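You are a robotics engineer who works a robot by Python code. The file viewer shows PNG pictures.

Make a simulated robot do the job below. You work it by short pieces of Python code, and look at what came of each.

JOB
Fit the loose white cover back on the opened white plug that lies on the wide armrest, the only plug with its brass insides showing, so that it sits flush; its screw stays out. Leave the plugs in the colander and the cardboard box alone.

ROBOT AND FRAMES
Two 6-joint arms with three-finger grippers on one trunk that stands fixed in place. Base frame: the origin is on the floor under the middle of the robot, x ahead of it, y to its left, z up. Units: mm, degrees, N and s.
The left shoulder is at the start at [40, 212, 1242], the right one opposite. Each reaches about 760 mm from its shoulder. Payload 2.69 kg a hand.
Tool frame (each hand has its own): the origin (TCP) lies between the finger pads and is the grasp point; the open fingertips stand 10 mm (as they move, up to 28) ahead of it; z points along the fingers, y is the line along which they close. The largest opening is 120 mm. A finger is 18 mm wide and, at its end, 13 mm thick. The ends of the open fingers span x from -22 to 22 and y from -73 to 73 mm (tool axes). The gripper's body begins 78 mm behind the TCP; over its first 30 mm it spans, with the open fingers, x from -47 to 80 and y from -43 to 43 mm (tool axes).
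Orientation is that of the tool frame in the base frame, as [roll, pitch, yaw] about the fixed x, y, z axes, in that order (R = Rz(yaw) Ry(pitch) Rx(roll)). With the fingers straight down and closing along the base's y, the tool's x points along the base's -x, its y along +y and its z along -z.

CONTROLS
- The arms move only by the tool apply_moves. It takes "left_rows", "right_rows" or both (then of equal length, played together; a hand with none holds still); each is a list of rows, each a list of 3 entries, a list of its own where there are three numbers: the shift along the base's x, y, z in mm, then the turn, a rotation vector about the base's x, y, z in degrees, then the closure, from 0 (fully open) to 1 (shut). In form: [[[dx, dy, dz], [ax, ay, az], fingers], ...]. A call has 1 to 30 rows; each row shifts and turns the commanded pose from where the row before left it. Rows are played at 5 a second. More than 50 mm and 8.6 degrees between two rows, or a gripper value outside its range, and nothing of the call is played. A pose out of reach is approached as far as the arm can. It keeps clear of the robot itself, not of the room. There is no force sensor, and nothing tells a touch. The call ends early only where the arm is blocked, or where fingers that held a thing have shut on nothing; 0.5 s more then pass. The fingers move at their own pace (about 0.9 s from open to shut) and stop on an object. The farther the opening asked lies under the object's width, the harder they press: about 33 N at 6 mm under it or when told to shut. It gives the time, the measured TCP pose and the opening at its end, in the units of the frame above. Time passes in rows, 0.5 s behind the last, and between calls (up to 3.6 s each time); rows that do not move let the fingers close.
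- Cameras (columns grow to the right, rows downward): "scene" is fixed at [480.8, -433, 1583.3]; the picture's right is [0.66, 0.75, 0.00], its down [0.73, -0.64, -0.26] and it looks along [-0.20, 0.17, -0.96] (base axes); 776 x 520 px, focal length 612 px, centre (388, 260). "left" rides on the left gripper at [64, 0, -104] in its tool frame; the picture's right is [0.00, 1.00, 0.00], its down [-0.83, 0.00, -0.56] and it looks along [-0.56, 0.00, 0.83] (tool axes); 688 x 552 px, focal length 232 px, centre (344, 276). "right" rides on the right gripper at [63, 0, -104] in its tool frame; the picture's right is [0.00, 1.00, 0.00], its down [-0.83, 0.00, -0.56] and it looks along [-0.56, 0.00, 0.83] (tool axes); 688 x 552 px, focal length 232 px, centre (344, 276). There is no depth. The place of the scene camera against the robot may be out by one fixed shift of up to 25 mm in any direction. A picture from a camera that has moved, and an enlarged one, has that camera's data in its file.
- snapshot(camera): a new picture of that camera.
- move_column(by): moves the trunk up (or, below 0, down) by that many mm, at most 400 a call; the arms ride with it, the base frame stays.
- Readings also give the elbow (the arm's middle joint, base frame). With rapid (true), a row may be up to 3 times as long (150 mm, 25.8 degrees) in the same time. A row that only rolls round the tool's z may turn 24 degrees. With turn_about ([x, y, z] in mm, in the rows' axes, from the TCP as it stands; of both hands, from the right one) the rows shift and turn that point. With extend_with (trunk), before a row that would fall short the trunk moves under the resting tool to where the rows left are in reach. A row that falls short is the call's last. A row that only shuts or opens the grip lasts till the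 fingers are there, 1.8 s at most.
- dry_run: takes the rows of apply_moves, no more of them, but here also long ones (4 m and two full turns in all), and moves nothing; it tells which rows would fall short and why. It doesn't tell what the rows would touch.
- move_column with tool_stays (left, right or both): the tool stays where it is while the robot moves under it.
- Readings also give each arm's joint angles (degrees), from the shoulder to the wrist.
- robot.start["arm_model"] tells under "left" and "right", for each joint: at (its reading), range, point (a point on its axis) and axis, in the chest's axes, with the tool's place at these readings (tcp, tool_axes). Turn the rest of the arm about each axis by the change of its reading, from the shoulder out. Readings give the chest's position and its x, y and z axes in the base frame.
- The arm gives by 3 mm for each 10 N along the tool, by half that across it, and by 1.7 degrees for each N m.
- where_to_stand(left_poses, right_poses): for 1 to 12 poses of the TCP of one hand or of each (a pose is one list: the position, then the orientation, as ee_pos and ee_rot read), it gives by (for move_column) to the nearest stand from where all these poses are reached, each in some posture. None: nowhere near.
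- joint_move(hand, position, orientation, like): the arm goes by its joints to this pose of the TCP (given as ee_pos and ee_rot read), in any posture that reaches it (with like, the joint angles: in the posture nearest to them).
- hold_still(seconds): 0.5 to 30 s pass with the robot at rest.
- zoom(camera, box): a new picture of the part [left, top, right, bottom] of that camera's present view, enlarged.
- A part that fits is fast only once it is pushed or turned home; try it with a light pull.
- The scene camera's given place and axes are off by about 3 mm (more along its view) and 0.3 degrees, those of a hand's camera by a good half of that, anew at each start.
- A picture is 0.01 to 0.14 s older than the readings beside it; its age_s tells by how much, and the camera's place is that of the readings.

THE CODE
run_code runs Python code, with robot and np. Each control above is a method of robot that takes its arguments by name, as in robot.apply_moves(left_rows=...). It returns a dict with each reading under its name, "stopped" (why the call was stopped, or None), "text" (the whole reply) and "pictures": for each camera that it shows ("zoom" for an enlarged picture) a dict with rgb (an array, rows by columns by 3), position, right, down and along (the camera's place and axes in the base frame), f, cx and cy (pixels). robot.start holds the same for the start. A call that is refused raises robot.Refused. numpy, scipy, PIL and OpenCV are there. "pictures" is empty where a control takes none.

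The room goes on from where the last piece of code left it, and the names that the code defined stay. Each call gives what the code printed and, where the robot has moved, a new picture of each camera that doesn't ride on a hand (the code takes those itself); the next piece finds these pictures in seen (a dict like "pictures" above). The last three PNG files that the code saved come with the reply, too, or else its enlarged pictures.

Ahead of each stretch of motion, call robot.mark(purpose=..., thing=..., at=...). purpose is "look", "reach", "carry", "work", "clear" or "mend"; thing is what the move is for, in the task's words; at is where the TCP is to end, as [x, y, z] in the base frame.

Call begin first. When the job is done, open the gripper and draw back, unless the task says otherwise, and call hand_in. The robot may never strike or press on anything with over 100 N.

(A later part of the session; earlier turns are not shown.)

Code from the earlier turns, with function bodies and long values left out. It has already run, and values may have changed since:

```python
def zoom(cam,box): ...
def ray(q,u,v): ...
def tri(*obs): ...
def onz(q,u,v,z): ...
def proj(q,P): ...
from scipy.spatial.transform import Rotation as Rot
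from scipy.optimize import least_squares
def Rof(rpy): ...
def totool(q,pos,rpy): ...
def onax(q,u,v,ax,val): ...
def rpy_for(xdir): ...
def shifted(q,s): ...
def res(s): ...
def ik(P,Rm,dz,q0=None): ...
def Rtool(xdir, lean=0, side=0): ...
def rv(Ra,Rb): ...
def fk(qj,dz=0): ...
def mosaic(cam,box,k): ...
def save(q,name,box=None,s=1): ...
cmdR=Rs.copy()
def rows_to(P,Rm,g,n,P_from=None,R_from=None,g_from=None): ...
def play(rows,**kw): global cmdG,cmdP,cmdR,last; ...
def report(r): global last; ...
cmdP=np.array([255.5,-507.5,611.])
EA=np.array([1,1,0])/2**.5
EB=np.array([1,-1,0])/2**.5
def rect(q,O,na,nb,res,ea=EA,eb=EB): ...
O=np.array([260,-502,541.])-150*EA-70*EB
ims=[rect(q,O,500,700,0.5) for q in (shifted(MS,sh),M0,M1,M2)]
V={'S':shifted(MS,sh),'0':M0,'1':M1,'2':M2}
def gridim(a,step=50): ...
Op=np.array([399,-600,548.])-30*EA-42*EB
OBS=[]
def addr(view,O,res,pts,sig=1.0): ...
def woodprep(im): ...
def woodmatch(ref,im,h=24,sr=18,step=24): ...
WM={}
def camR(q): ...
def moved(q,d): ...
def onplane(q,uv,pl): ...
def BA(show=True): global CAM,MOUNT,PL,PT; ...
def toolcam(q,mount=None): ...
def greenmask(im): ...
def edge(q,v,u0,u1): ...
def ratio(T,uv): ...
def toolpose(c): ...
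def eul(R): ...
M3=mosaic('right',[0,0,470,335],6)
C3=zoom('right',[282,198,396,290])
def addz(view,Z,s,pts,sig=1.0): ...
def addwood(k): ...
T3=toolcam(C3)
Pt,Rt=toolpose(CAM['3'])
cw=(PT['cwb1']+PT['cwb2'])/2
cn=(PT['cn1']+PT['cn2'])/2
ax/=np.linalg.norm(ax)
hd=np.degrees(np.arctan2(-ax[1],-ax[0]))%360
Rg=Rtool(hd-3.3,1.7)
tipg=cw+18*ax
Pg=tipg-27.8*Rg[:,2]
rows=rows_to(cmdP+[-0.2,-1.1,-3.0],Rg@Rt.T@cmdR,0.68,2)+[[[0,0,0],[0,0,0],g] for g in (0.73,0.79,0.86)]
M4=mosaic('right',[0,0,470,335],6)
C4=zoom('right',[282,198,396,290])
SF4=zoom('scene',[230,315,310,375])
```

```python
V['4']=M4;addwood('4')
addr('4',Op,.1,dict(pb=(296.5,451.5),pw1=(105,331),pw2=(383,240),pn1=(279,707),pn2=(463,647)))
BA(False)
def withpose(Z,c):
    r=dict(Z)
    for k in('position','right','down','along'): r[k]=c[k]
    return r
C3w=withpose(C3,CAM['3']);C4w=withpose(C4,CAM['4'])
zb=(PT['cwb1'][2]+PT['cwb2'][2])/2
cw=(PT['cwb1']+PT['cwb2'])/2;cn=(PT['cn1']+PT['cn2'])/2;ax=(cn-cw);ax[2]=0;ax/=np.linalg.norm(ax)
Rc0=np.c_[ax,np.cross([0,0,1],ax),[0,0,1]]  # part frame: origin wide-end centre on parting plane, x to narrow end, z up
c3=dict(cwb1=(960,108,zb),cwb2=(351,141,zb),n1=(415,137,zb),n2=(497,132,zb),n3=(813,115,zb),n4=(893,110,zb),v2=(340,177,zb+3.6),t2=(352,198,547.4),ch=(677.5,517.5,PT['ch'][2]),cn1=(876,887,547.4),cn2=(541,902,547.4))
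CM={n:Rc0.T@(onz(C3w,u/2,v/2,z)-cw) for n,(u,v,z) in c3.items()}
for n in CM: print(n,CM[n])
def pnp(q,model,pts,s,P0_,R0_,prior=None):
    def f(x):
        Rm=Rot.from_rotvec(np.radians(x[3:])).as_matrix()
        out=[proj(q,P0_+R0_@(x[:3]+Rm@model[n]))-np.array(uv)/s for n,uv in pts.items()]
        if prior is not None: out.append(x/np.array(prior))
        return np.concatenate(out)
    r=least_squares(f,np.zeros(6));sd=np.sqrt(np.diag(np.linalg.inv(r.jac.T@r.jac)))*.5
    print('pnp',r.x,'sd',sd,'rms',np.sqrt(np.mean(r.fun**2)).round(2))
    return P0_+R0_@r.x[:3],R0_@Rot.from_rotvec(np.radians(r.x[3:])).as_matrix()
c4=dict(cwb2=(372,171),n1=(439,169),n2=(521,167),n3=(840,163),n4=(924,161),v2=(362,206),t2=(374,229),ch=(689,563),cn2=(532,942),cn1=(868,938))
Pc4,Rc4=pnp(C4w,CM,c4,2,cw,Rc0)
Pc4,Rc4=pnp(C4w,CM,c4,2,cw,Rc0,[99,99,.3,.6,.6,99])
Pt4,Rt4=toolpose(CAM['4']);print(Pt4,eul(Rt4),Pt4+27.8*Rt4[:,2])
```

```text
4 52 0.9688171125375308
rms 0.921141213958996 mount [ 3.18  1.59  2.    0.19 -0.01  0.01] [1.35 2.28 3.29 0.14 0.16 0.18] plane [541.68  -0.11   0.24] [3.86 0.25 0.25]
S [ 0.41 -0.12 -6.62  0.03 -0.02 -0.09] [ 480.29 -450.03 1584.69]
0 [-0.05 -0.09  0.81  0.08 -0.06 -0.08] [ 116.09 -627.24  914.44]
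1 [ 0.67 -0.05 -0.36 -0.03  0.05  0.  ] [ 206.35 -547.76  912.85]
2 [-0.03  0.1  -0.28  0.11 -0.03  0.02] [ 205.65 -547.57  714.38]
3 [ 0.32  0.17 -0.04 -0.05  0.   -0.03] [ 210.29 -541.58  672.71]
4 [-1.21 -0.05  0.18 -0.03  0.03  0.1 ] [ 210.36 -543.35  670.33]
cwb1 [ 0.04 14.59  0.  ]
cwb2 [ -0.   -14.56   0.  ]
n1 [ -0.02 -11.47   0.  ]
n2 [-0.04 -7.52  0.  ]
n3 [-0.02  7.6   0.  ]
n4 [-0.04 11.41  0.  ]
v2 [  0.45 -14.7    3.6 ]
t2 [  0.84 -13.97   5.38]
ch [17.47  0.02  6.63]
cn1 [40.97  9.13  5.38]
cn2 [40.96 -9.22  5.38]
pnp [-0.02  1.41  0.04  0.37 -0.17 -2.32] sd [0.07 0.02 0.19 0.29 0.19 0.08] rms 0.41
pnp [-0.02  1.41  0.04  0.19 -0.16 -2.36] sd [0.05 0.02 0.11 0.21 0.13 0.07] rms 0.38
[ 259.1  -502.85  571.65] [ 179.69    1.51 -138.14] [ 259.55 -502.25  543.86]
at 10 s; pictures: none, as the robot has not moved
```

```python
CIT_P=Rt4.T@(Pc4-Pt4);CIT_R=Rt4.T@Rc4  # cover in tool
pw=(PT['pw1']+PT['pw2'])/2;pn=(PT['pn1']+PT['pn2'])/2;px=pn-pw;px[2]=0;px/=np.linalg.norm(px)
Rp0=np.c_[px,np.cross([0,0,1],px),[0,0,1]]
Rgoal=Rp0@CIT_R.T;Pgoal=pw-Rgoal@CIT_P
print(CIT_P,Pgoal,eul(Rgoal))
dP=Pgoal-Pt4;dR=rv(Rt4,Rgoal);print(dP,dR)
Pm=np.array(last['right_ee_pos']);Rm_=Rof(last['right_ee_rot'])
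def along(t,h): return Pm+dP*t+[0,0,h],Rot.from_rotvec(np.radians(dR*t)).as_matrix()@Rm_
for t in (0.5,0.6,0.7,0.8):
    q=np.array(last['right_joint angles'])
    for dz in (-200,-250,-300,-345):
        q,e=ik(*along(t,40),dz,q);print(t,dz,q,round(e,1))
for t,h in ((0.85,35),(1,22),(1,0),(1,-8)): print(t,h,ik(*along(t,h),-345,q))
```

```text
[17.83 -0.33 29.12] [ 398.68 -598.83  577.72] [179.89   1.36 152.23]
[139.58 -95.98   6.07] [ -0.23   0.13 -69.63]
0.5 -200 [ 15.66  48.98   0.    63.6   45.94 -86.8  -26.33] 0.0
0.5 -250 [ 14.59  54.81   0.    72.45  51.68 -93.24 -21.1 ] 0.0
0.5 -300 [ 15.73  60.32   0.    78.39  57.2  -98.94 -17.1 ] 0.0
0.5 -345 [  18.95   64.31    0.     81.68   61.11 -104.4   -14.75] 0.0
0.6 -200 [ 22.01  46.99   0.    56.01  41.92 -86.44 -23.9 ] 0.0
0.6 -250 [ 20.89  52.12   0.    65.73  46.85 -94.09 -18.87] 0.0
0.6 -300 [  22.37   56.75    0.     72.04   51.22 -100.9   -15.26] 0.0
0.6 -345 [  25.99   59.95    0.     75.48   53.9  -107.21  -13.31] 0.0
0.7 -200 [ 29.21  45.05   0.    46.75  37.34 -84.89 -21.83] 0.0
0.7 -250 [ 27.52  49.62   0.    58.02  41.68 -93.85 -16.8 ] 0.0
0.7 -300 [  29.01   53.6     0.     64.94   45.07 -101.57  -13.51] 0.0
0.7 -345 [  32.73   56.25    0.     68.62   46.7  -108.38  -11.96] 0.0
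0.8 -200 [ 38.46  43.09   0.    33.8   31.66 -81.14 -20.64] 0.0
0.8 -250 [ 34.9   47.26   0.    48.71  36.01 -92.26 -14.97] 0.0
0.8 -300 [  35.97   50.75    0.     56.75   38.66 -100.88  -11.85] 0.0
0.8 -345 [  39.55   52.99    0.     60.84   39.43 -108.03  -10.62] 0.0
0.85 35 (array([  42.63,   51.33,    0.  ,   56.08,   35.79, -106.46,  -10.  ]), np.float64(2.4278358266336177e-13))
1 22 (array([ 54.66,  46.74,   0.  ,  37.09,  23.97, -98.56,  -8.33]), np.float64(2.3475523732393693e-12))
1 0 (array([ 54.16,  45.86,   0.  ,  33.01,  23.65, -94.13,  -9.27]), np.float64(6.024778117171944e-13))
1 -8 (array([ 54.32,  45.48,   0.  ,  31.03,  23.33, -92.31,  -9.77]), np.float64(2.558572733983326e-13))
at 10 s; pictures: none, as the robot has not moved
```

```python
def path(ts,hs,t0,h0,g):
    rows=[]
    for t,h in zip(ts,hs):
        d=np.array([dP[0],dP[1],0])*(t-t0)+[0,0,h-h0];rows.append([[float(x) for x in d],[float(x) for x in dR*(t-t0)],g]);t0,h0=t,h
    return rows
cmd4P=cmdP.copy();cmd4R=cmdR.copy()
rows=path([0,0.01,0.05,0.13,0.24,0.355,0.47,0.58,0.66,0.70],[4,16,30,39,43,44,44,43,42,42],0,0,0.86)
print(robot.dry_run(right_rows=rows)['text'])
robot.mark(purpose='carry',thing='loose white cover',at=[float(x) for x in Pm+dP])
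r5=play(rows)
if r5['stopped'] is None and r5['right_finger_gap']>24:
    r5=robot.move_column(by=-145,tool_stays='right');report(r5)
M5=mosaic('right',[100,40,580,335],6)
save(M5,'M5',s=0.5)
C5=zoom('right',[282,198,396,290]);save(C5,'C5',s=2)
save(gridim(rect(M5,Op,600,760,0.1)),'rp5')
```

```text
every row is in reach
stopped None t 12.9 
pos [358.2, -570.1, 610.4] rot [179.6, 1.6, 172.8] gap 27.6 
cmd [ 356.95 -571.74  608.41] [179.36   1.61 172.91] 0.86 
q [30.6, 44.6, 0.0, 43.6, 36.9, -83.4, -23.5] [-169.0, 328.0] [-15.9, -22.7, 1047.8] [-0.0153, -0.022, 0.9996]
stopped None t 15.6 
pos [356.8, -569.4, 612.0] rot [179.6, 1.6, 172.8] gap 27.6 
cmd [ 356.95 -571.74  608.41] [179.36   1.61 172.91] 0.86 
q [32.4, 56.4, 0.0, 68.0, 47.2, -107.6, -12.4] [-24.0, 473.0] [-14.3, -19.0, 901.2] [-0.0153, -0.0219, 0.9996]
at 16 s; pictures: scene, M5.png, C5.png, rp5.png
```

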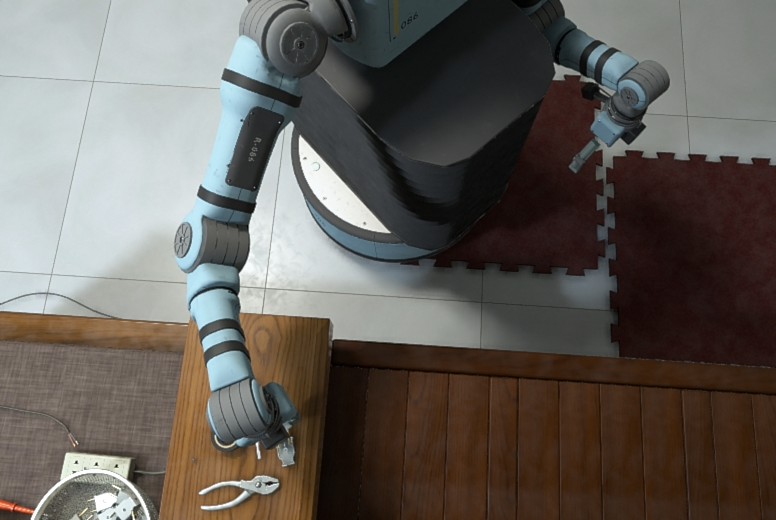

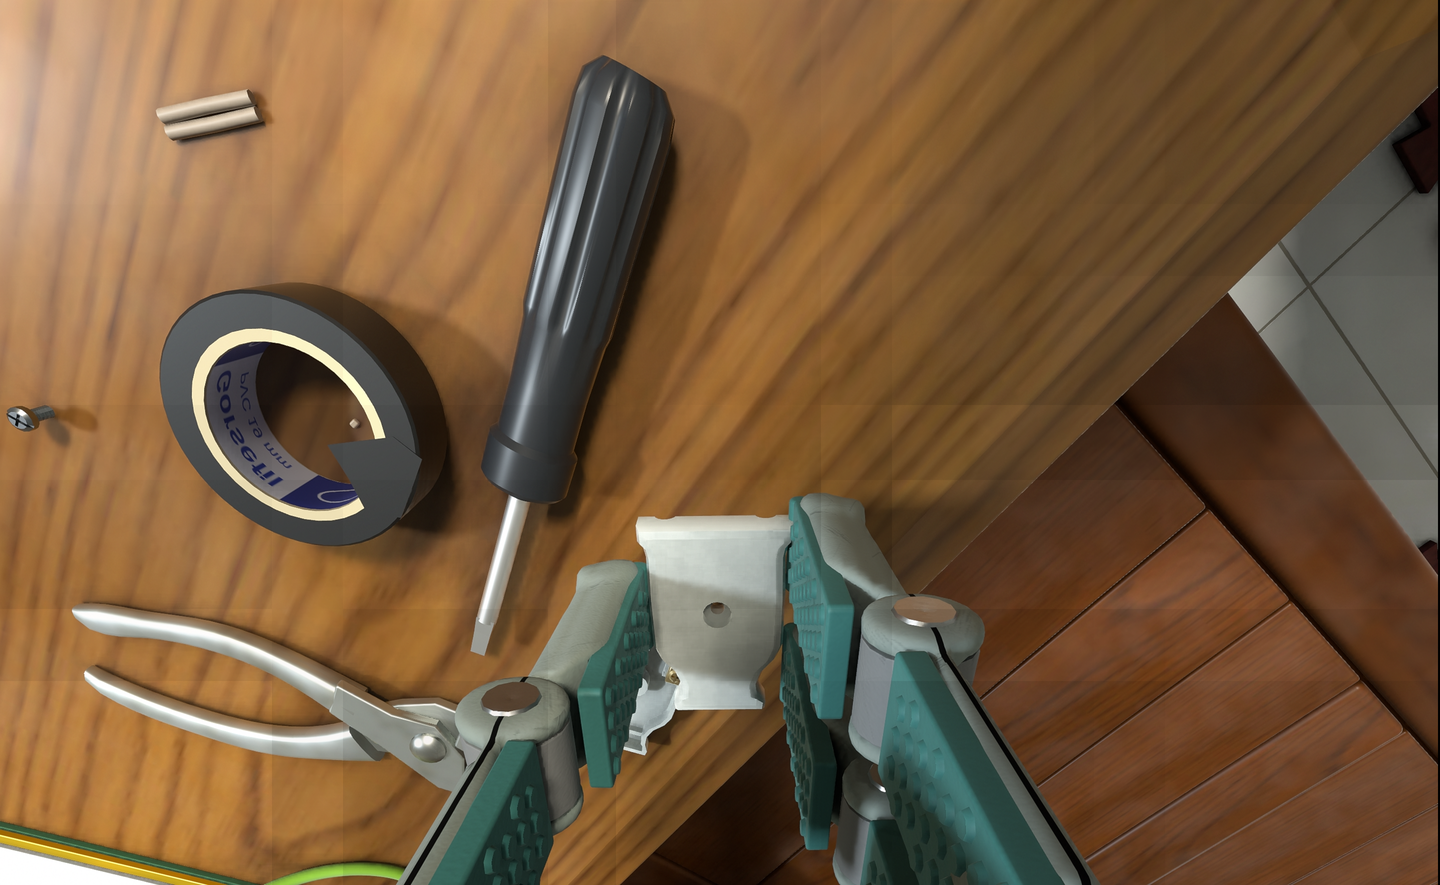

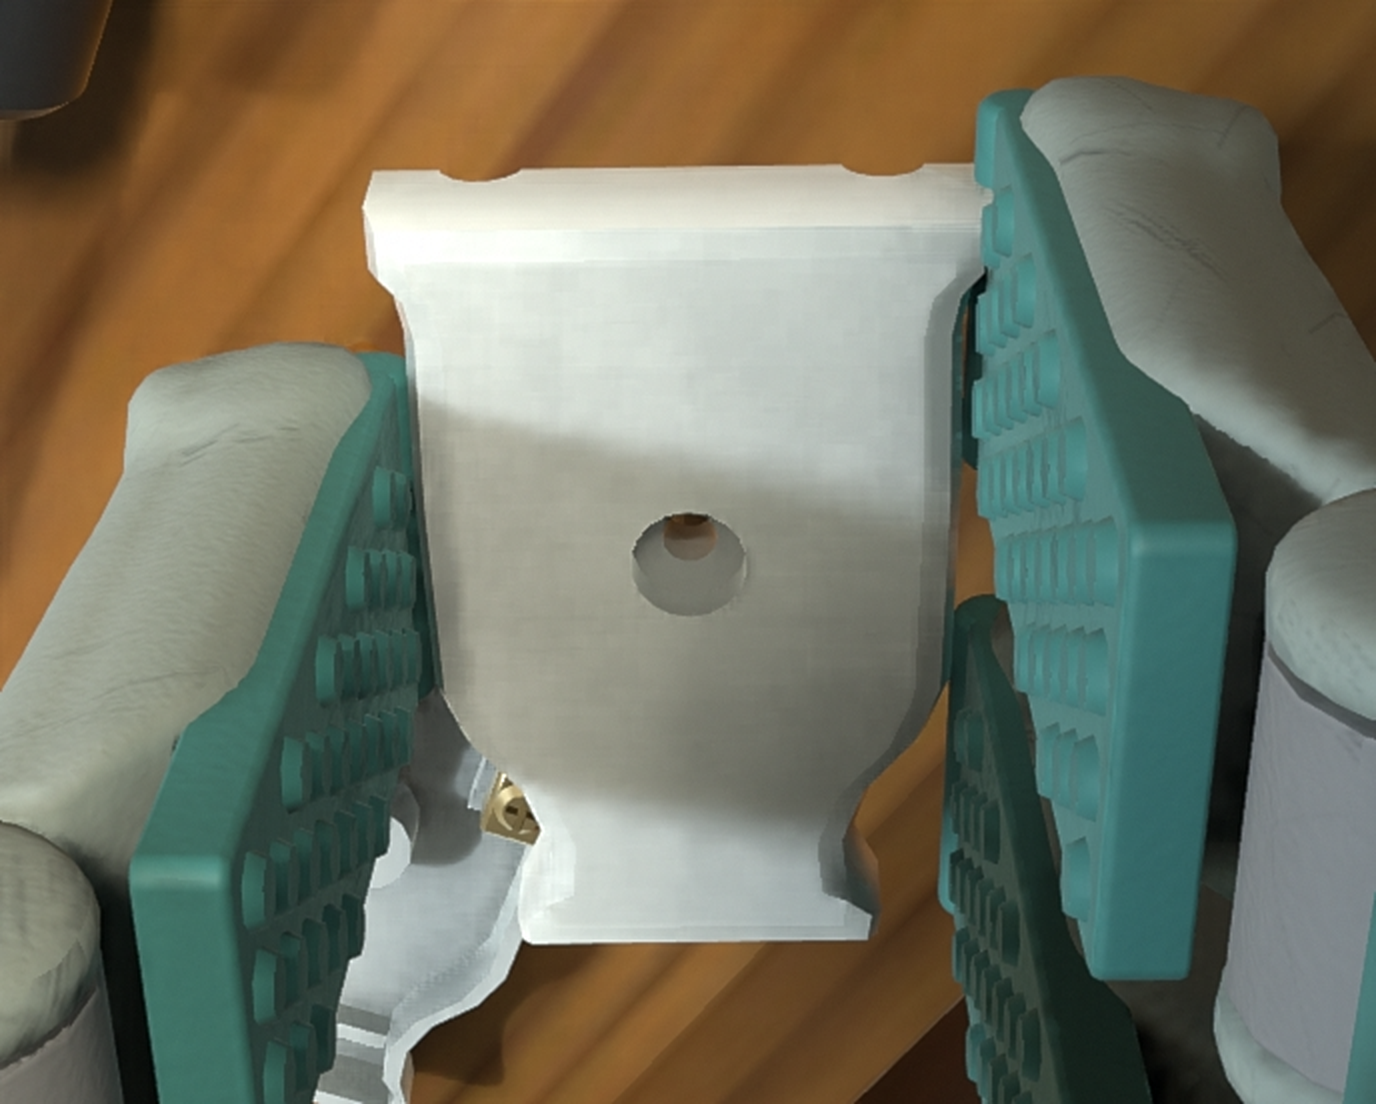

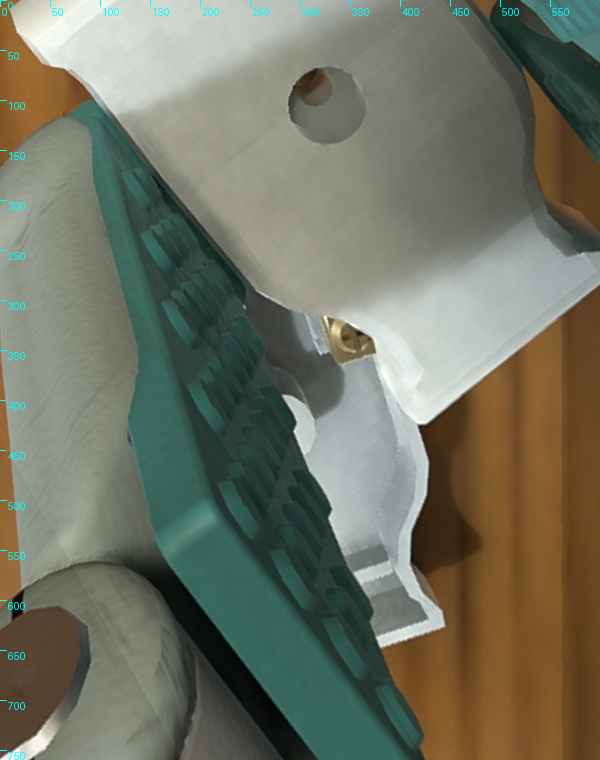

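```python
V['5']=M5;addwood('5');addr('5',Op,.1,dict(pn2=(446,628)))
BA(False)
def regoal():
    global Pgoal,Rgoal,pw,Rp0
    pw=(PT['pw1']+PT['pw2'])/2;pn=(PT['pn1']+PT['pn2'])/2;px=pn-pw;px[2]=0;px/=np.linalg.norm(px)
    Rp0=np.c_[px,np.cross([0,0,1],px),[0,0,1]]
    Rgoal=Rp0@CIT_R.T;Pgoal=pw-Rgoal@CIT_P
regoal()
Pt,Rt=toolpose(CAM['5']);print(Pt,eul(Rt),Pgoal-Pt,rv(Rt,Rgoal))
rows=rows_to(cmdP+Pgoal-Pt+[0,0,12],Rgoal@Rt.T@cmdR,0.86,6)
print(robot.dry_run(right_rows=rows)['text'])
assert np.linalg.norm(Pgoal-Pt-[42,-29,-37])<6
r6=play(rows)
M6=mosaic('right',[100,0,580,335],6)
save(M6,'M6',s=0.5)
C6=zoom('right',[282,150,396,242]);save(C6,'C6',s=2)
SF6=zoom('scene',[240,400,340,480]);save(SF6,'SF6')
```

```text
5 40 0.967188936471939
rms 1.4273551555002006 mount [ 3.    1.53  1.85  0.17 -0.03 -0.08] [0.84 2.15 3.09 0.12 0.13 0.17] plane [542.06   0.01   0.18] [3.76 0.2  0.21]
S [ 0.04 -1.09 -5.99 -0.03 -0.02 -0.15] [ 479.21 -449.59 1584.34]
0 [-0.04 -0.04  0.95  0.04 -0.03 -0.07] [ 116.09 -627.4   914.45]
1 [ 0.86 -0.11 -0.36 -0.03  0.05  0.  ] [ 206.2  -547.88  912.9 ]
2 [-0.04  0.17 -0.37  0.1  -0.03  0.01] [ 205.68 -547.8   714.59]
3 [ 0.27  0.27 -0.16 -0.06 -0.01 -0.04] [ 210.36 -541.83  672.95]
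4 [-1.26  0.05  0.07 -0.04  0.02  0.1 ] [ 210.42 -543.6   670.56]
5 [-0.01 -0.26  0.27  0.06 -0.01 -0.02] [ 294.41 -559.99  713.53]
[ 356.78 -569.68  614.69] [179.62   1.37 173.2 ] [ 42.02 -29.22 -36.39] [ -0.26   0.09 -20.91]
every row is in reach
stopped None t 18.0 
pos [399.8, -599.2, 585.2] rot [179.7, 1.6, 152.1] gap 27.6 
cmd [ 398.97 -600.96  584.02] [179.63   1.6  152.01] 0.86 
q [56.1, 46.1, 0.0, 31.8, 22.9, -94.7, -10.3] [-24.0, 473.0] [-14.0, -19.1, 901.2] [-0.015, -0.022, 0.9996]
at 18 s; pictures: scene, M6.png, C6.png, SF6.png
```

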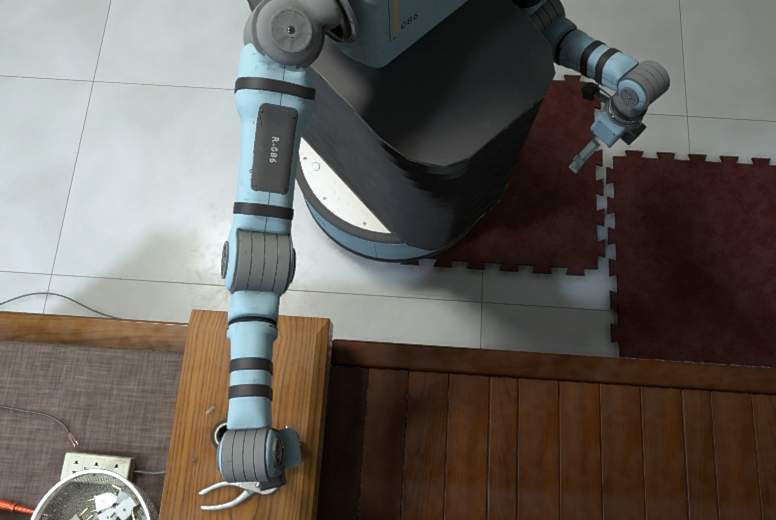

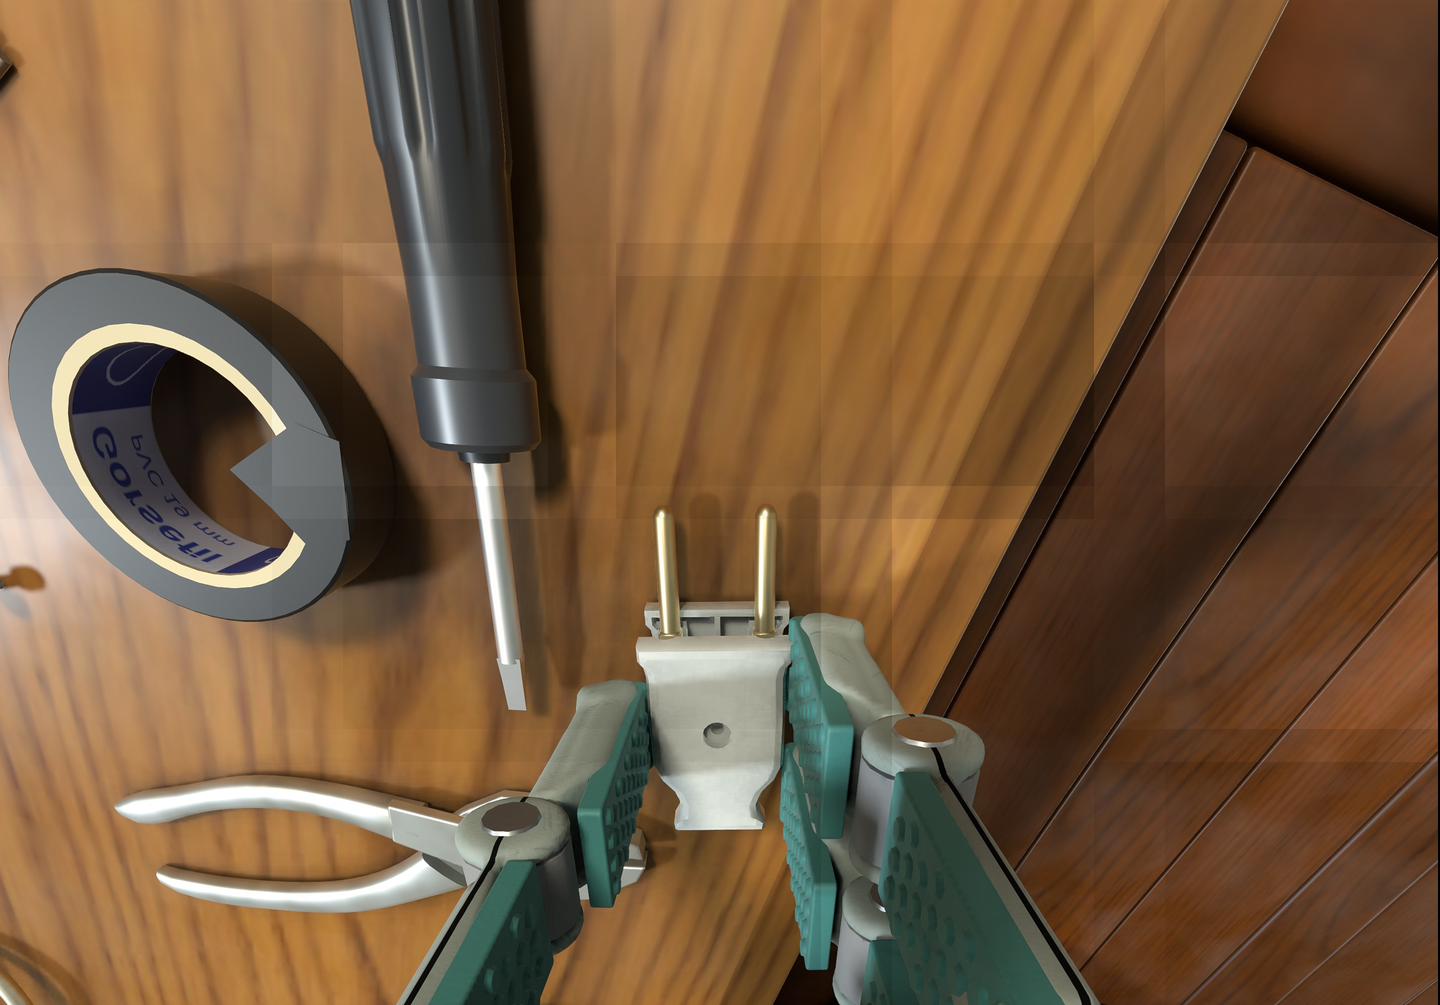

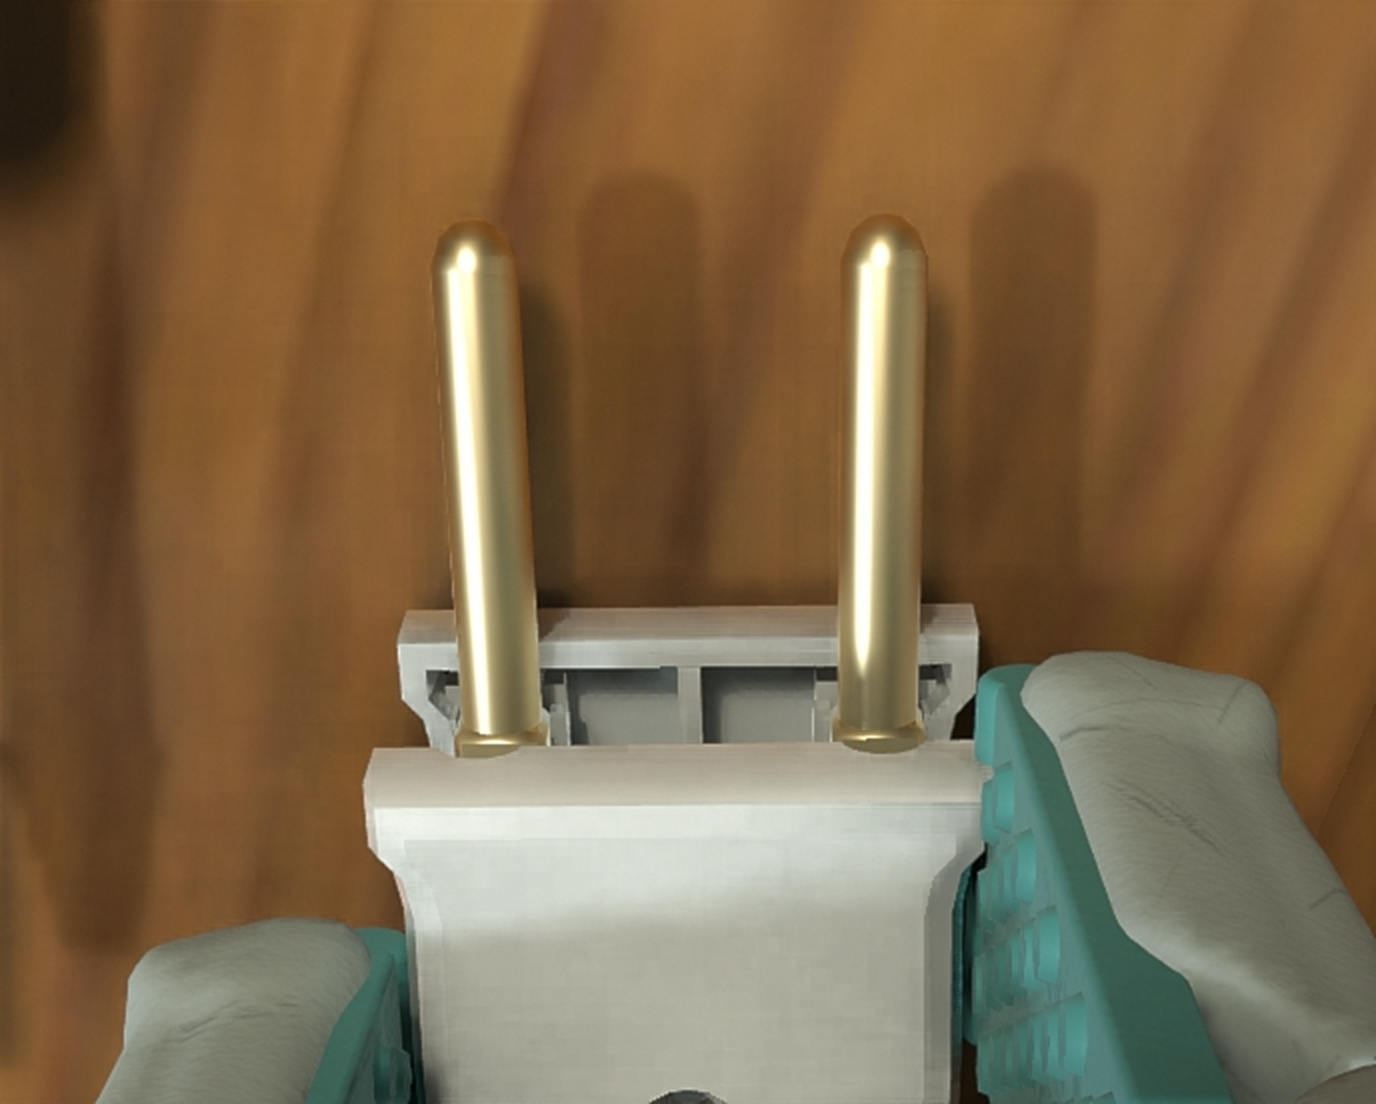

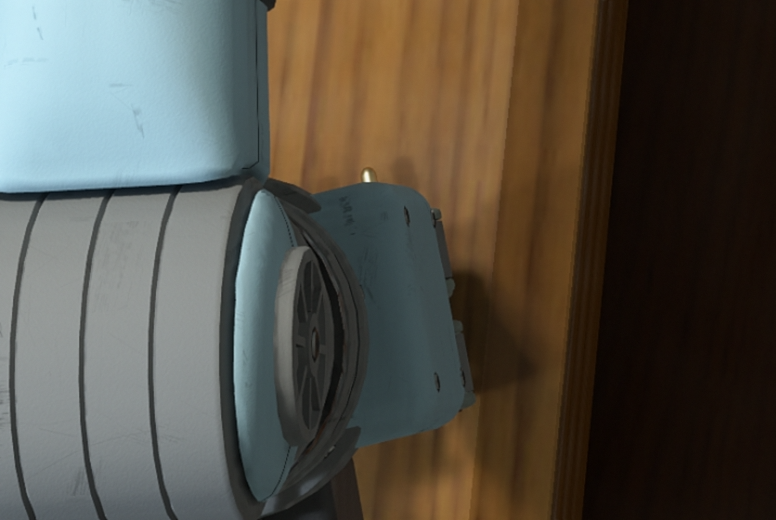

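```python
V['6']=M6;addwood('6')
addz('6',C6,2,dict(pw1=(398,644),pw2=(979,635),pwb1=(406,611),pwb2=(973,603)))
BA(False)
for k,(u1,u2) in list(WM.items()):
    e=onplane(CAM['1'],u1,PL)-onplane(CAM[k],u2,PL);ok=(np.abs(e@EA)<.25)&(np.abs(e@EB)<.9)
    print(k,len(ok),ok.sum(),np.std(e[ok]@EA).round(3),np.std(e[ok]@EB).round(3));WM[k]=(u1[ok],u2[ok])
BA()
def recover():
    global CIT_P,CIT_R,CM
    C3w=withpose(C3,CAM['3']);C4w=withpose(C4,CAM['4'])
    cw=(PT['cwb1']+PT['cwb2'])/2;zb=cw[2];cn=(PT['cn1']+PT['cn2'])/2;ax=(cn-cw);ax[2]=0;ax/=np.linalg.norm(ax)
    Rc0=np.c_[ax,np.cross([0,0,1],ax),[0,0,1]]
    zz=dict(v2=zb+3.6,t2=cn[2],ch=PT['ch'][2],cn1=cn[2],cn2=cn[2])
    CM={n:Rc0.T@(onz(C3w,u/2,v/2,zz.get(n,zb))-cw) for n,(u,v,z) in c3.items()}
    Pc4,Rc4=pnp(C4w,CM,{n:(u+.3,v+1) for n,(u,v) in c4.items()},2,cw,Rc0,[99,99,.3,.6,.6,99])
    Pt4,Rt4=toolpose(CAM['4']);CIT_P=Rt4.T@(Pc4-Pt4);CIT_R=Rt4.T@Rc4
recover();regoal()
def rel(k):
    Pt,Rt=toolpose(CAM[k]);Pc=Pt+Rt@CIT_P;Rc=Rt@CIT_R
    print('cover in plug frame: wide end',Rp0.T@(Pc-pw),'hole',Rp0.T@(Pc+Rc@(CM['ch']*[1,1,0])-PT['pb']),'rot',np.degrees(Rot.from_matrix(Rp0.T@Rc).as_rotvec()))
    return Pt,Rt
Pt,Rt=rel('6')
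for n in ('pw1','pw2','pn1','pn2','pb','pwb1','pwb2'): print(n,Rp0.T@(PT[n]-pw))
print(CM)
```

```text
6 23 0.9366313244985498
rms 2.1065925843845954 mount [ 3.15  1.64  2.01  0.2  -0.05 -0.04] [0.65 2.18 3.12 0.1  0.11 0.15] plane [542.19  -0.02   0.16] [3.83 0.17 0.19]
S [ 0.35 -0.7  -4.98 -0.03 -0.04 -0.1 ] [ 479.5  -449.43 1583.26]
0 [ 0.13 -0.09  1.04  0.03 -0.03 -0.07] [ 116.27 -627.09  914.28]
1 [ 0.77 -0.15 -0.21 -0.04  0.05  0.01] [ 206.34 -547.68  912.7 ]
2 [-0.07  0.21 -0.41  0.09 -0.04  0.01] [ 205.73 -547.58  714.57]
3 [ 0.23  0.31 -0.23 -0.07 -0.01 -0.04] [ 210.4  -541.63  672.97]
4 [-1.29  0.1  -0.01 -0.05  0.01  0.09] [ 210.47 -543.39  670.59]
5 [-0.02 -0.39  0.13  0.06 -0.03 -0.03] [ 294.42 -559.85  713.5 ]
6 [-0.07  0.06  0.17  0.04  0.03  0.02] [ 345.47 -568.38  687.31]
S 133 132 0.024 0.153
0 131 131 0.02 0.117
2 59 55 0.025 0.145
3 48 48 0.024 0.169
4 52 52 0.041 0.102
5 40 36 0.024 0.211
6 23 19 0.057 0.182
rms 0.4262459687211113 mount [ 3.29  1.56  2.12  0.18 -0.06 -0.02] [0.63 2.18 3.14 0.1  0.11 0.16] plane [541.81   0.     0.17] [3.84 0.18 0.19]
S [ 0.48 -1.14 -6.12 -0.04 -0.02 -0.08] [ 479.49 -449.25 1584.48]
0 [ 0.1  -0.18  0.64  0.04 -0.03 -0.07] [ 115.97 -626.98  914.42]
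1 [ 0.89  0.02 -0.43 -0.03  0.04 -0.  ] [ 206.18 -547.48  912.83]
2 [-0.12  0.11 -0.47  0.05 -0.02  0.03] [ 205.6  -547.59  714.42]
3 [ 0.26  0.31 -0.16 -0.07 -0.01 -0.04] [ 210.32 -541.48  672.77]
4 [-1.25  0.09  0.07 -0.05  0.01  0.09] [ 210.38 -543.24  670.37]
5 [-0.04 -0.27  0.15  0.09 -0.02 -0.04] [ 294.54 -559.75  713.42]
6 [-0.03  0.    0.3   0.02  0.01  0.02] [ 345.58 -568.24  687.03]
ch [ 260.07 -502.94  548.81] [('S', 0.3), ('0', 0.1), ('1', 0.2), ('2', 0.4), ('3', 0.5)]
cn1 [ 269.8  -480.03  548.12] [('S', 1.0), ('0', 0.7), ('1', 0.6), ('2', 0.2), ('3', 1.7)]
cn2 [ 282.98 -493.15  548.06] [('S', 0.3), ('0', 0.4), ('1', 1.0), ('2', 1.3), ('3', 1.4)]
cwb1 [ 237.42 -505.04  542.18] [('0', 0.3), ('1', 0.3), ('2', 0.2), ('3', 0.3)]
cwb2 [ 258.   -525.61  542.13] [('0', 0.2), ('1', 0.1), ('2', 0.3), ('3', 0.2)]
cwt1 [ 238.03 -505.14  549.24] [('S', 0.1), ('2', 0.1)]
cwt2 [ 257.97 -525.05  548.82] [('S', 1.0), ('2', 0.3)]
pb [ 399.   -599.02  548.4 ] [('S', 0.2), ('0', 0.2), ('1', 0.3), ('2', 0.1), ('3', 0.1), ('4', 0.1)]
pn1 [ 415.72 -618.2   548.32] [('S', 0.6), ('0', 0.1), ('1', 0.7), ('2', 0.1), ('3', 0.2), ('4', 0.2)]
pn2 [ 424.22 -601.01  548.44] [('S', 1.3), ('0', 0.3), ('1', 0.5), ('2', 0.4), ('3', 0.2), ('4', 0.6), ('5', 0.5)]
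pw1 [ 376.89 -603.96  548.58] [('S', 0.7), ('0', 0.6), ('1', 0.8), ('2', 2.4), ('3', 0.6), ('4', 1.2), ('6', 0.3)]
pw2 [ 389.91 -578.12  548.61] [('S', 1.5), ('0', 0.2), ('1', 0.6), ('2', 0.3), ('3', 0.3), ('4', 0.2), ('6', 0.5)]
pwb1 [ 376.92 -604.    542.99] [('0', 0.5), ('1', 1.6), ('2', 3.8), ('6', 1.2)]
pwb2 [ 390.06 -577.98  543.11] [('0', 1.2), ('1', 0.8), ('2', 1.5), ('6', 0.9)]
pnp [ 0.02  1.42  0.05  0.19 -0.16 -2.37] sd [0.05 0.02 0.11 0.21 0.13 0.07] rms 0.38
cover in plug frame: wide end [ 1.65 -0.21 10.04] hole [ 1.59 -0.07 10.21] rot [0.12 0.13 0.18]
pw1 [  0.04 -14.47  -0.02]
pw2 [-0.04 14.47  0.02]
pn1 [41.11 -9.59 -0.28]
pn2 [40.92  9.59 -0.16]
pb [17.52 -0.05 -0.2 ]
pwb1 [  0.09 -14.49  -5.6 ]
pwb2 [ 0.03 14.66 -5.49]
{'cwb1': array([ 0.04, 14.58,  0.  ]), 'cwb2': array([  0.  , -14.56,   0.  ]), 'n1': array([ -0.02, -11.47,   0.  ]), 'n2': array([-0.04, -7.52,  0.  ]), 'n3': array([-0.02,  7.6 ,  0.  ]), 'n4': array([-0.05, 11.4 ,  0.  ]), 'v2': array([  0.45, -14.69,   3.6 ]), 't2': array([  0.63, -13.86,   5.94]), 'ch': array([17.45,  0.03,  6.65]), 'cn1': array([40.57,  9.12,  5.94]), 'cn2': array([40.58, -9.14,  5.94])}
at 18 s; pictures: none, as the robot has not moved
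```

```python
def prow(d,g=0.86,w=(0,0,0)): return [[float(x) for x in Rp0@np.array(d)],[float(x) for x in Rp0@np.array(w)],g]
r7=play([prow([-1.2,.15,-2.5],w=(0,0,-.15)),prow([-.4,0,-2.8]),prow([0,0,-1.5])])
M7=mosaic('right',[100,0,580,335],6)
C7=zoom('right',[282,150,396,242]);save(C7,'C7',s=2)
D7=zoom('right',[282,198,396,290]);save(D7,'D7',s=2)
```

```text
stopped None t 19.0 
pos [398.1, -598.0, 579.8] rot [179.8, 1.6, 152.1] gap 27.6 
cmd [ 397.61 -600.1   577.22] [179.63   1.6  151.86] 0.86 
q [54.2, 46.2, 0.0, 33.2, 24.0, -94.5, -9.7] [-24.0, 473.0] [-14.0, -19.1, 901.2] [-0.0149, -0.022, 0.9996]
at 19 s; pictures: scene, C7.png, D7.png
```

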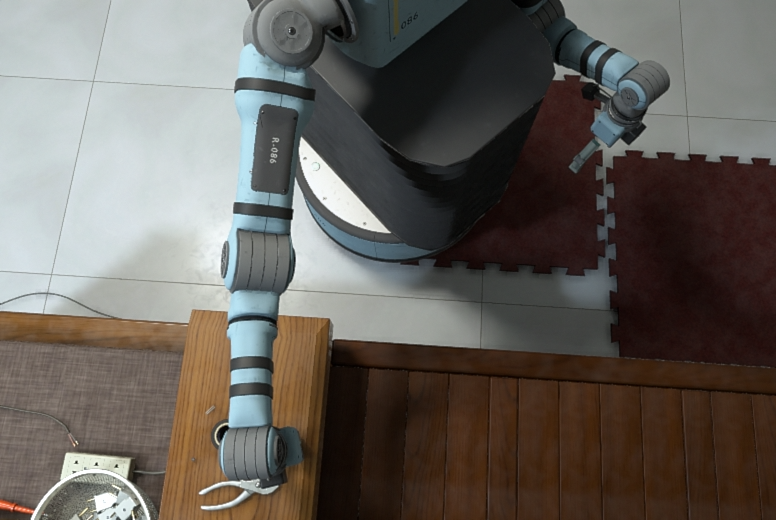

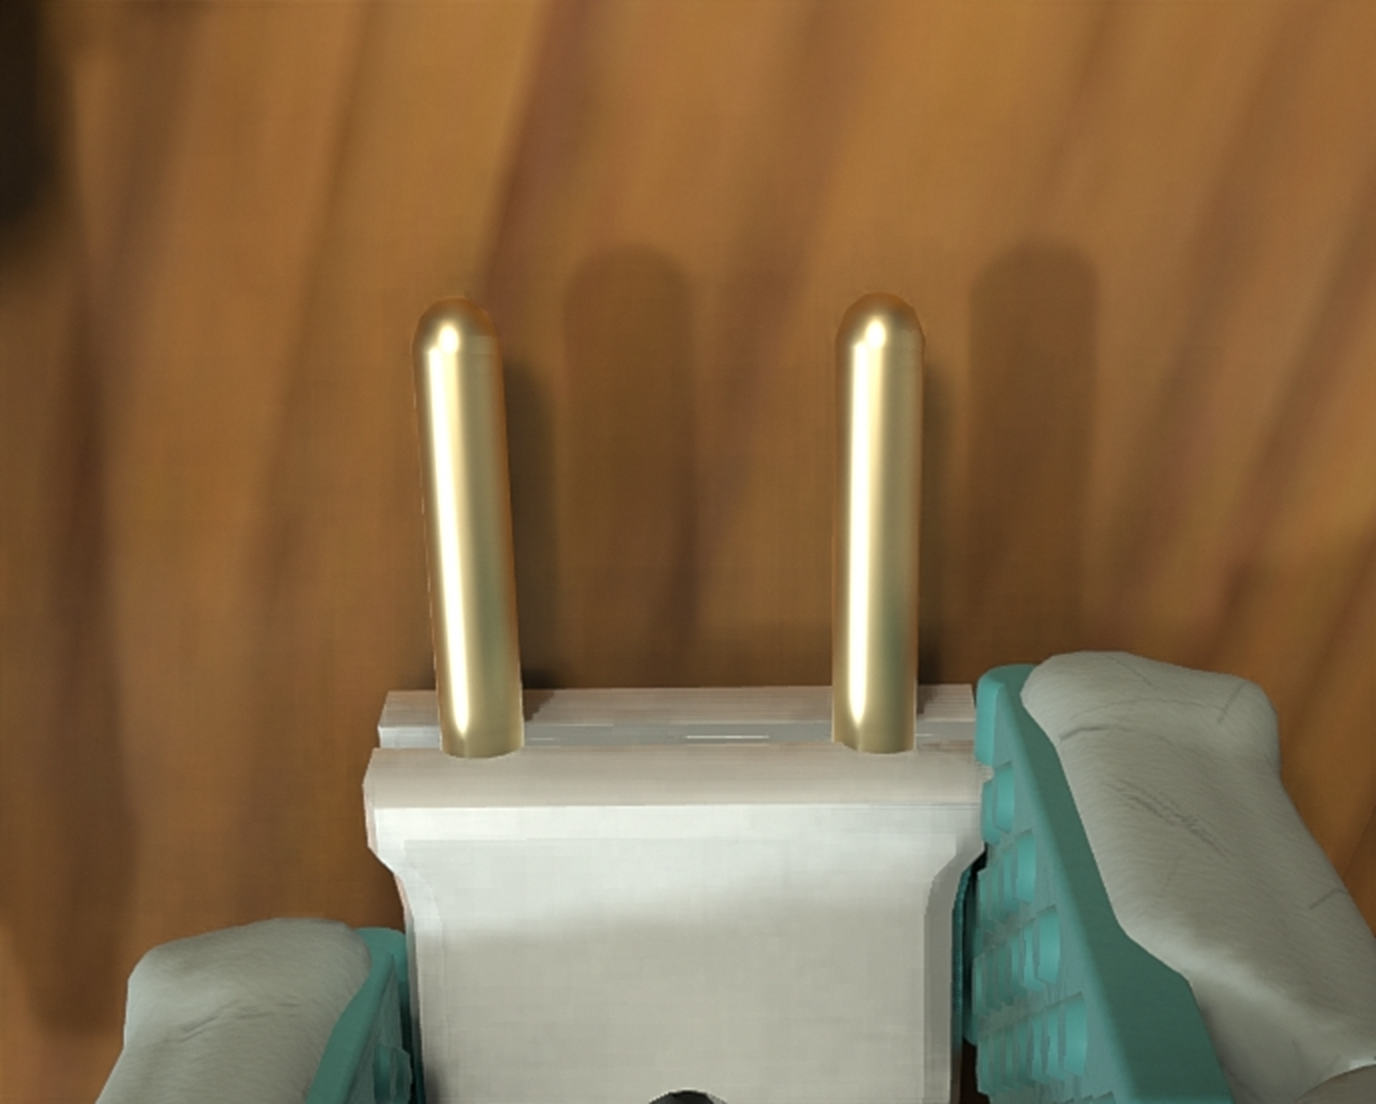

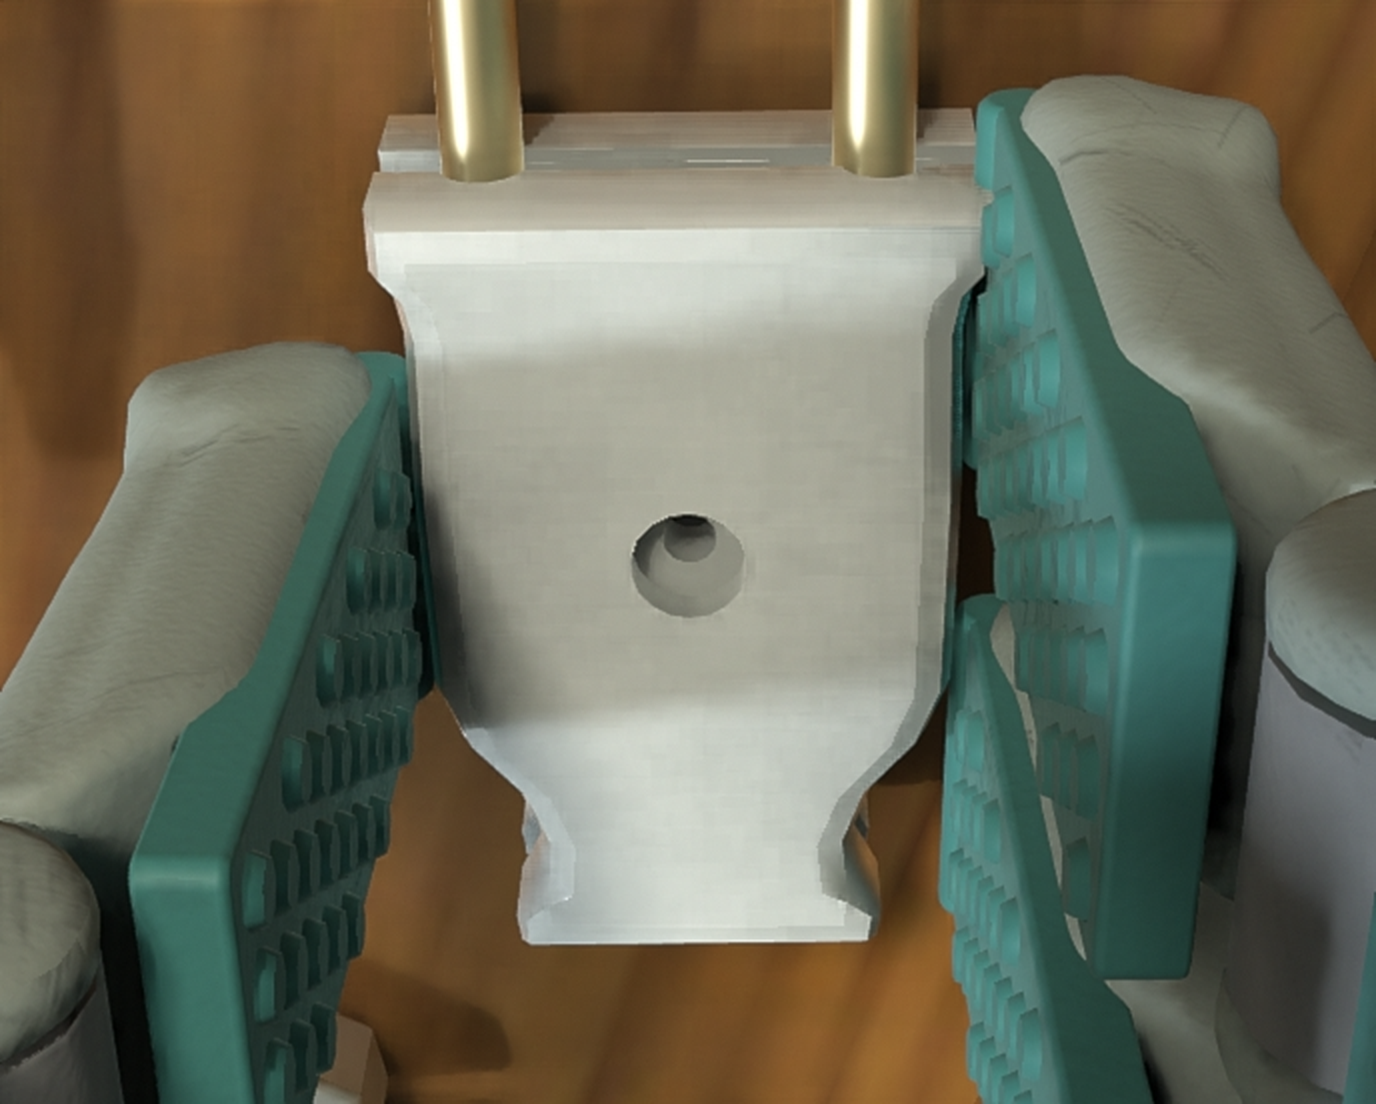

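```python
def clean(k):
    u1,u2=WM[k];e=onplane(CAM['1'],u1,PL)-onplane(CAM[k],u2,PL);ok=(np.abs(e@EA)<.25)&(np.abs(e@EB)<.9);WM[k]=(u1[ok],u2[ok])
V['7']=M7;addwood('7')
addz('7',C7,2,dict(pw1=(378,727),pwb1=(386,692),pwb2=(971,684)))
BA(False);clean('7');BA(False);recover();regoal();rel('6');Pt,Rt=rel('7')
```

```text
7 22 0.9663341587240045
rms 1.1675723054332854 mount [ 3.12  1.69  2.32  0.18 -0.07 -0.  ] [0.57 2.26 3.23 0.1  0.11 0.15] plane [541.73   0.02   0.18] [3.97 0.16 0.18]
S [ 0.59 -0.69 -6.02 -0.04 -0.01 -0.05] [ 479.87 -449.43 1584.26]
0 [ 0.23 -0.17  0.7   0.04 -0.03 -0.06] [ 116.23 -627.01  914.28]
1 [ 0.82 -0.02 -0.43 -0.03  0.04  0.01] [ 206.48 -547.53  912.72]
2 [-0.15  0.09 -0.45  0.04 -0.02  0.03] [ 205.89 -547.6   714.32]
3 [ 0.23  0.3  -0.15 -0.07 -0.02 -0.03] [ 210.62 -541.49  672.66]
4 [-1.29  0.08  0.08 -0.05  0.01  0.1 ] [ 210.68 -543.24  670.27]
5 [ 0.09 -0.24  0.19  0.09 -0.01 -0.03] [ 294.8  -559.81  713.32]
6 [0.14 0.01 0.31 0.01 0.03 0.05] [ 345.79 -568.34  686.94]
7 [-0.43  0.04 -0.08  0.04 -0.01 -0.06] [ 344.15 -566.86  680.67]
rms 0.4466125236361598 mount [ 3.16  1.64  2.27  0.17 -0.05 -0.03] [0.57 2.23 3.2  0.1  0.11 0.16] plane [541.72   0.03   0.19] [3.93 0.16 0.18]
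S [ 0.54 -1.09 -6.25 -0.04 -0.01 -0.1 ] [ 479.59 -449.26 1584.59]
0 [ 0.14 -0.16  0.64  0.04 -0.03 -0.06] [ 116.14 -627.07  914.35]
1 [ 0.86  0.   -0.48 -0.03  0.04  0.  ] [ 206.36 -547.53  912.79]
2 [-0.14  0.1  -0.46  0.05 -0.02  0.03] [ 205.8  -547.61  714.34]
3 [ 0.24  0.3  -0.15 -0.07 -0.01 -0.04] [ 210.53 -541.49  672.68]
4 [-1.27  0.08  0.09 -0.05  0.01  0.1 ] [ 210.6  -543.24  670.29]
5 [ 0.1  -0.22  0.18  0.09 -0.01 -0.03] [ 294.74 -559.76  713.35]
6 [0.16 0.03 0.3  0.01 0.04 0.05] [ 345.76 -568.27  686.97]
7 [-0.36 -0.03 -0.02  0.01 -0.03 -0.06] [ 344.12 -566.73  680.6 ]
pnp [ 0.02  1.42  0.05  0.2  -0.16 -2.37] sd [0.05 0.02 0.11 0.21 0.13 0.07] rms 0.38
cover in plug frame: wide end [ 1.67 -0.22 10.03] hole [ 1.58 -0.09 10.21] rot [0.15 0.13 0.16]
cover in plug frame: wide end [-0.4   0.25  3.7 ] hole [-0.48  0.39  3.89] rot [0.07 0.08 0.2 ]
at 19 s; pictures: none, as the robot has not moved
```

```python
r8=play([prow([.35,-.3,-1.6]),prow([0,0,-1.8]),prow([0,0,-1.4])])
M8=mosaic('right',[100,0,580,335],6)
C8=zoom('right',[282,150,396,242]);save(C8,'C8',s=2)
D8=zoom('right',[282,198,396,290]);save(D8,'D8',s=2)
```

```text
stopped None t 19.7 
pos [399.1, -598.7, 577.0] rot [179.8, 1.6, 152.1] gap 27.6 
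cmd [ 397.79 -600.53  572.42] [179.63   1.6  151.86] 0.86 
q [54.7, 46.0, 0.0, 31.6, 23.6, -93.4, -10.1] [-24.0, 473.0] [-14.2, -18.9, 901.3] [-0.0153, -0.0217, 0.9996]
at 20 s; pictures: scene, C8.png, D8.png
```

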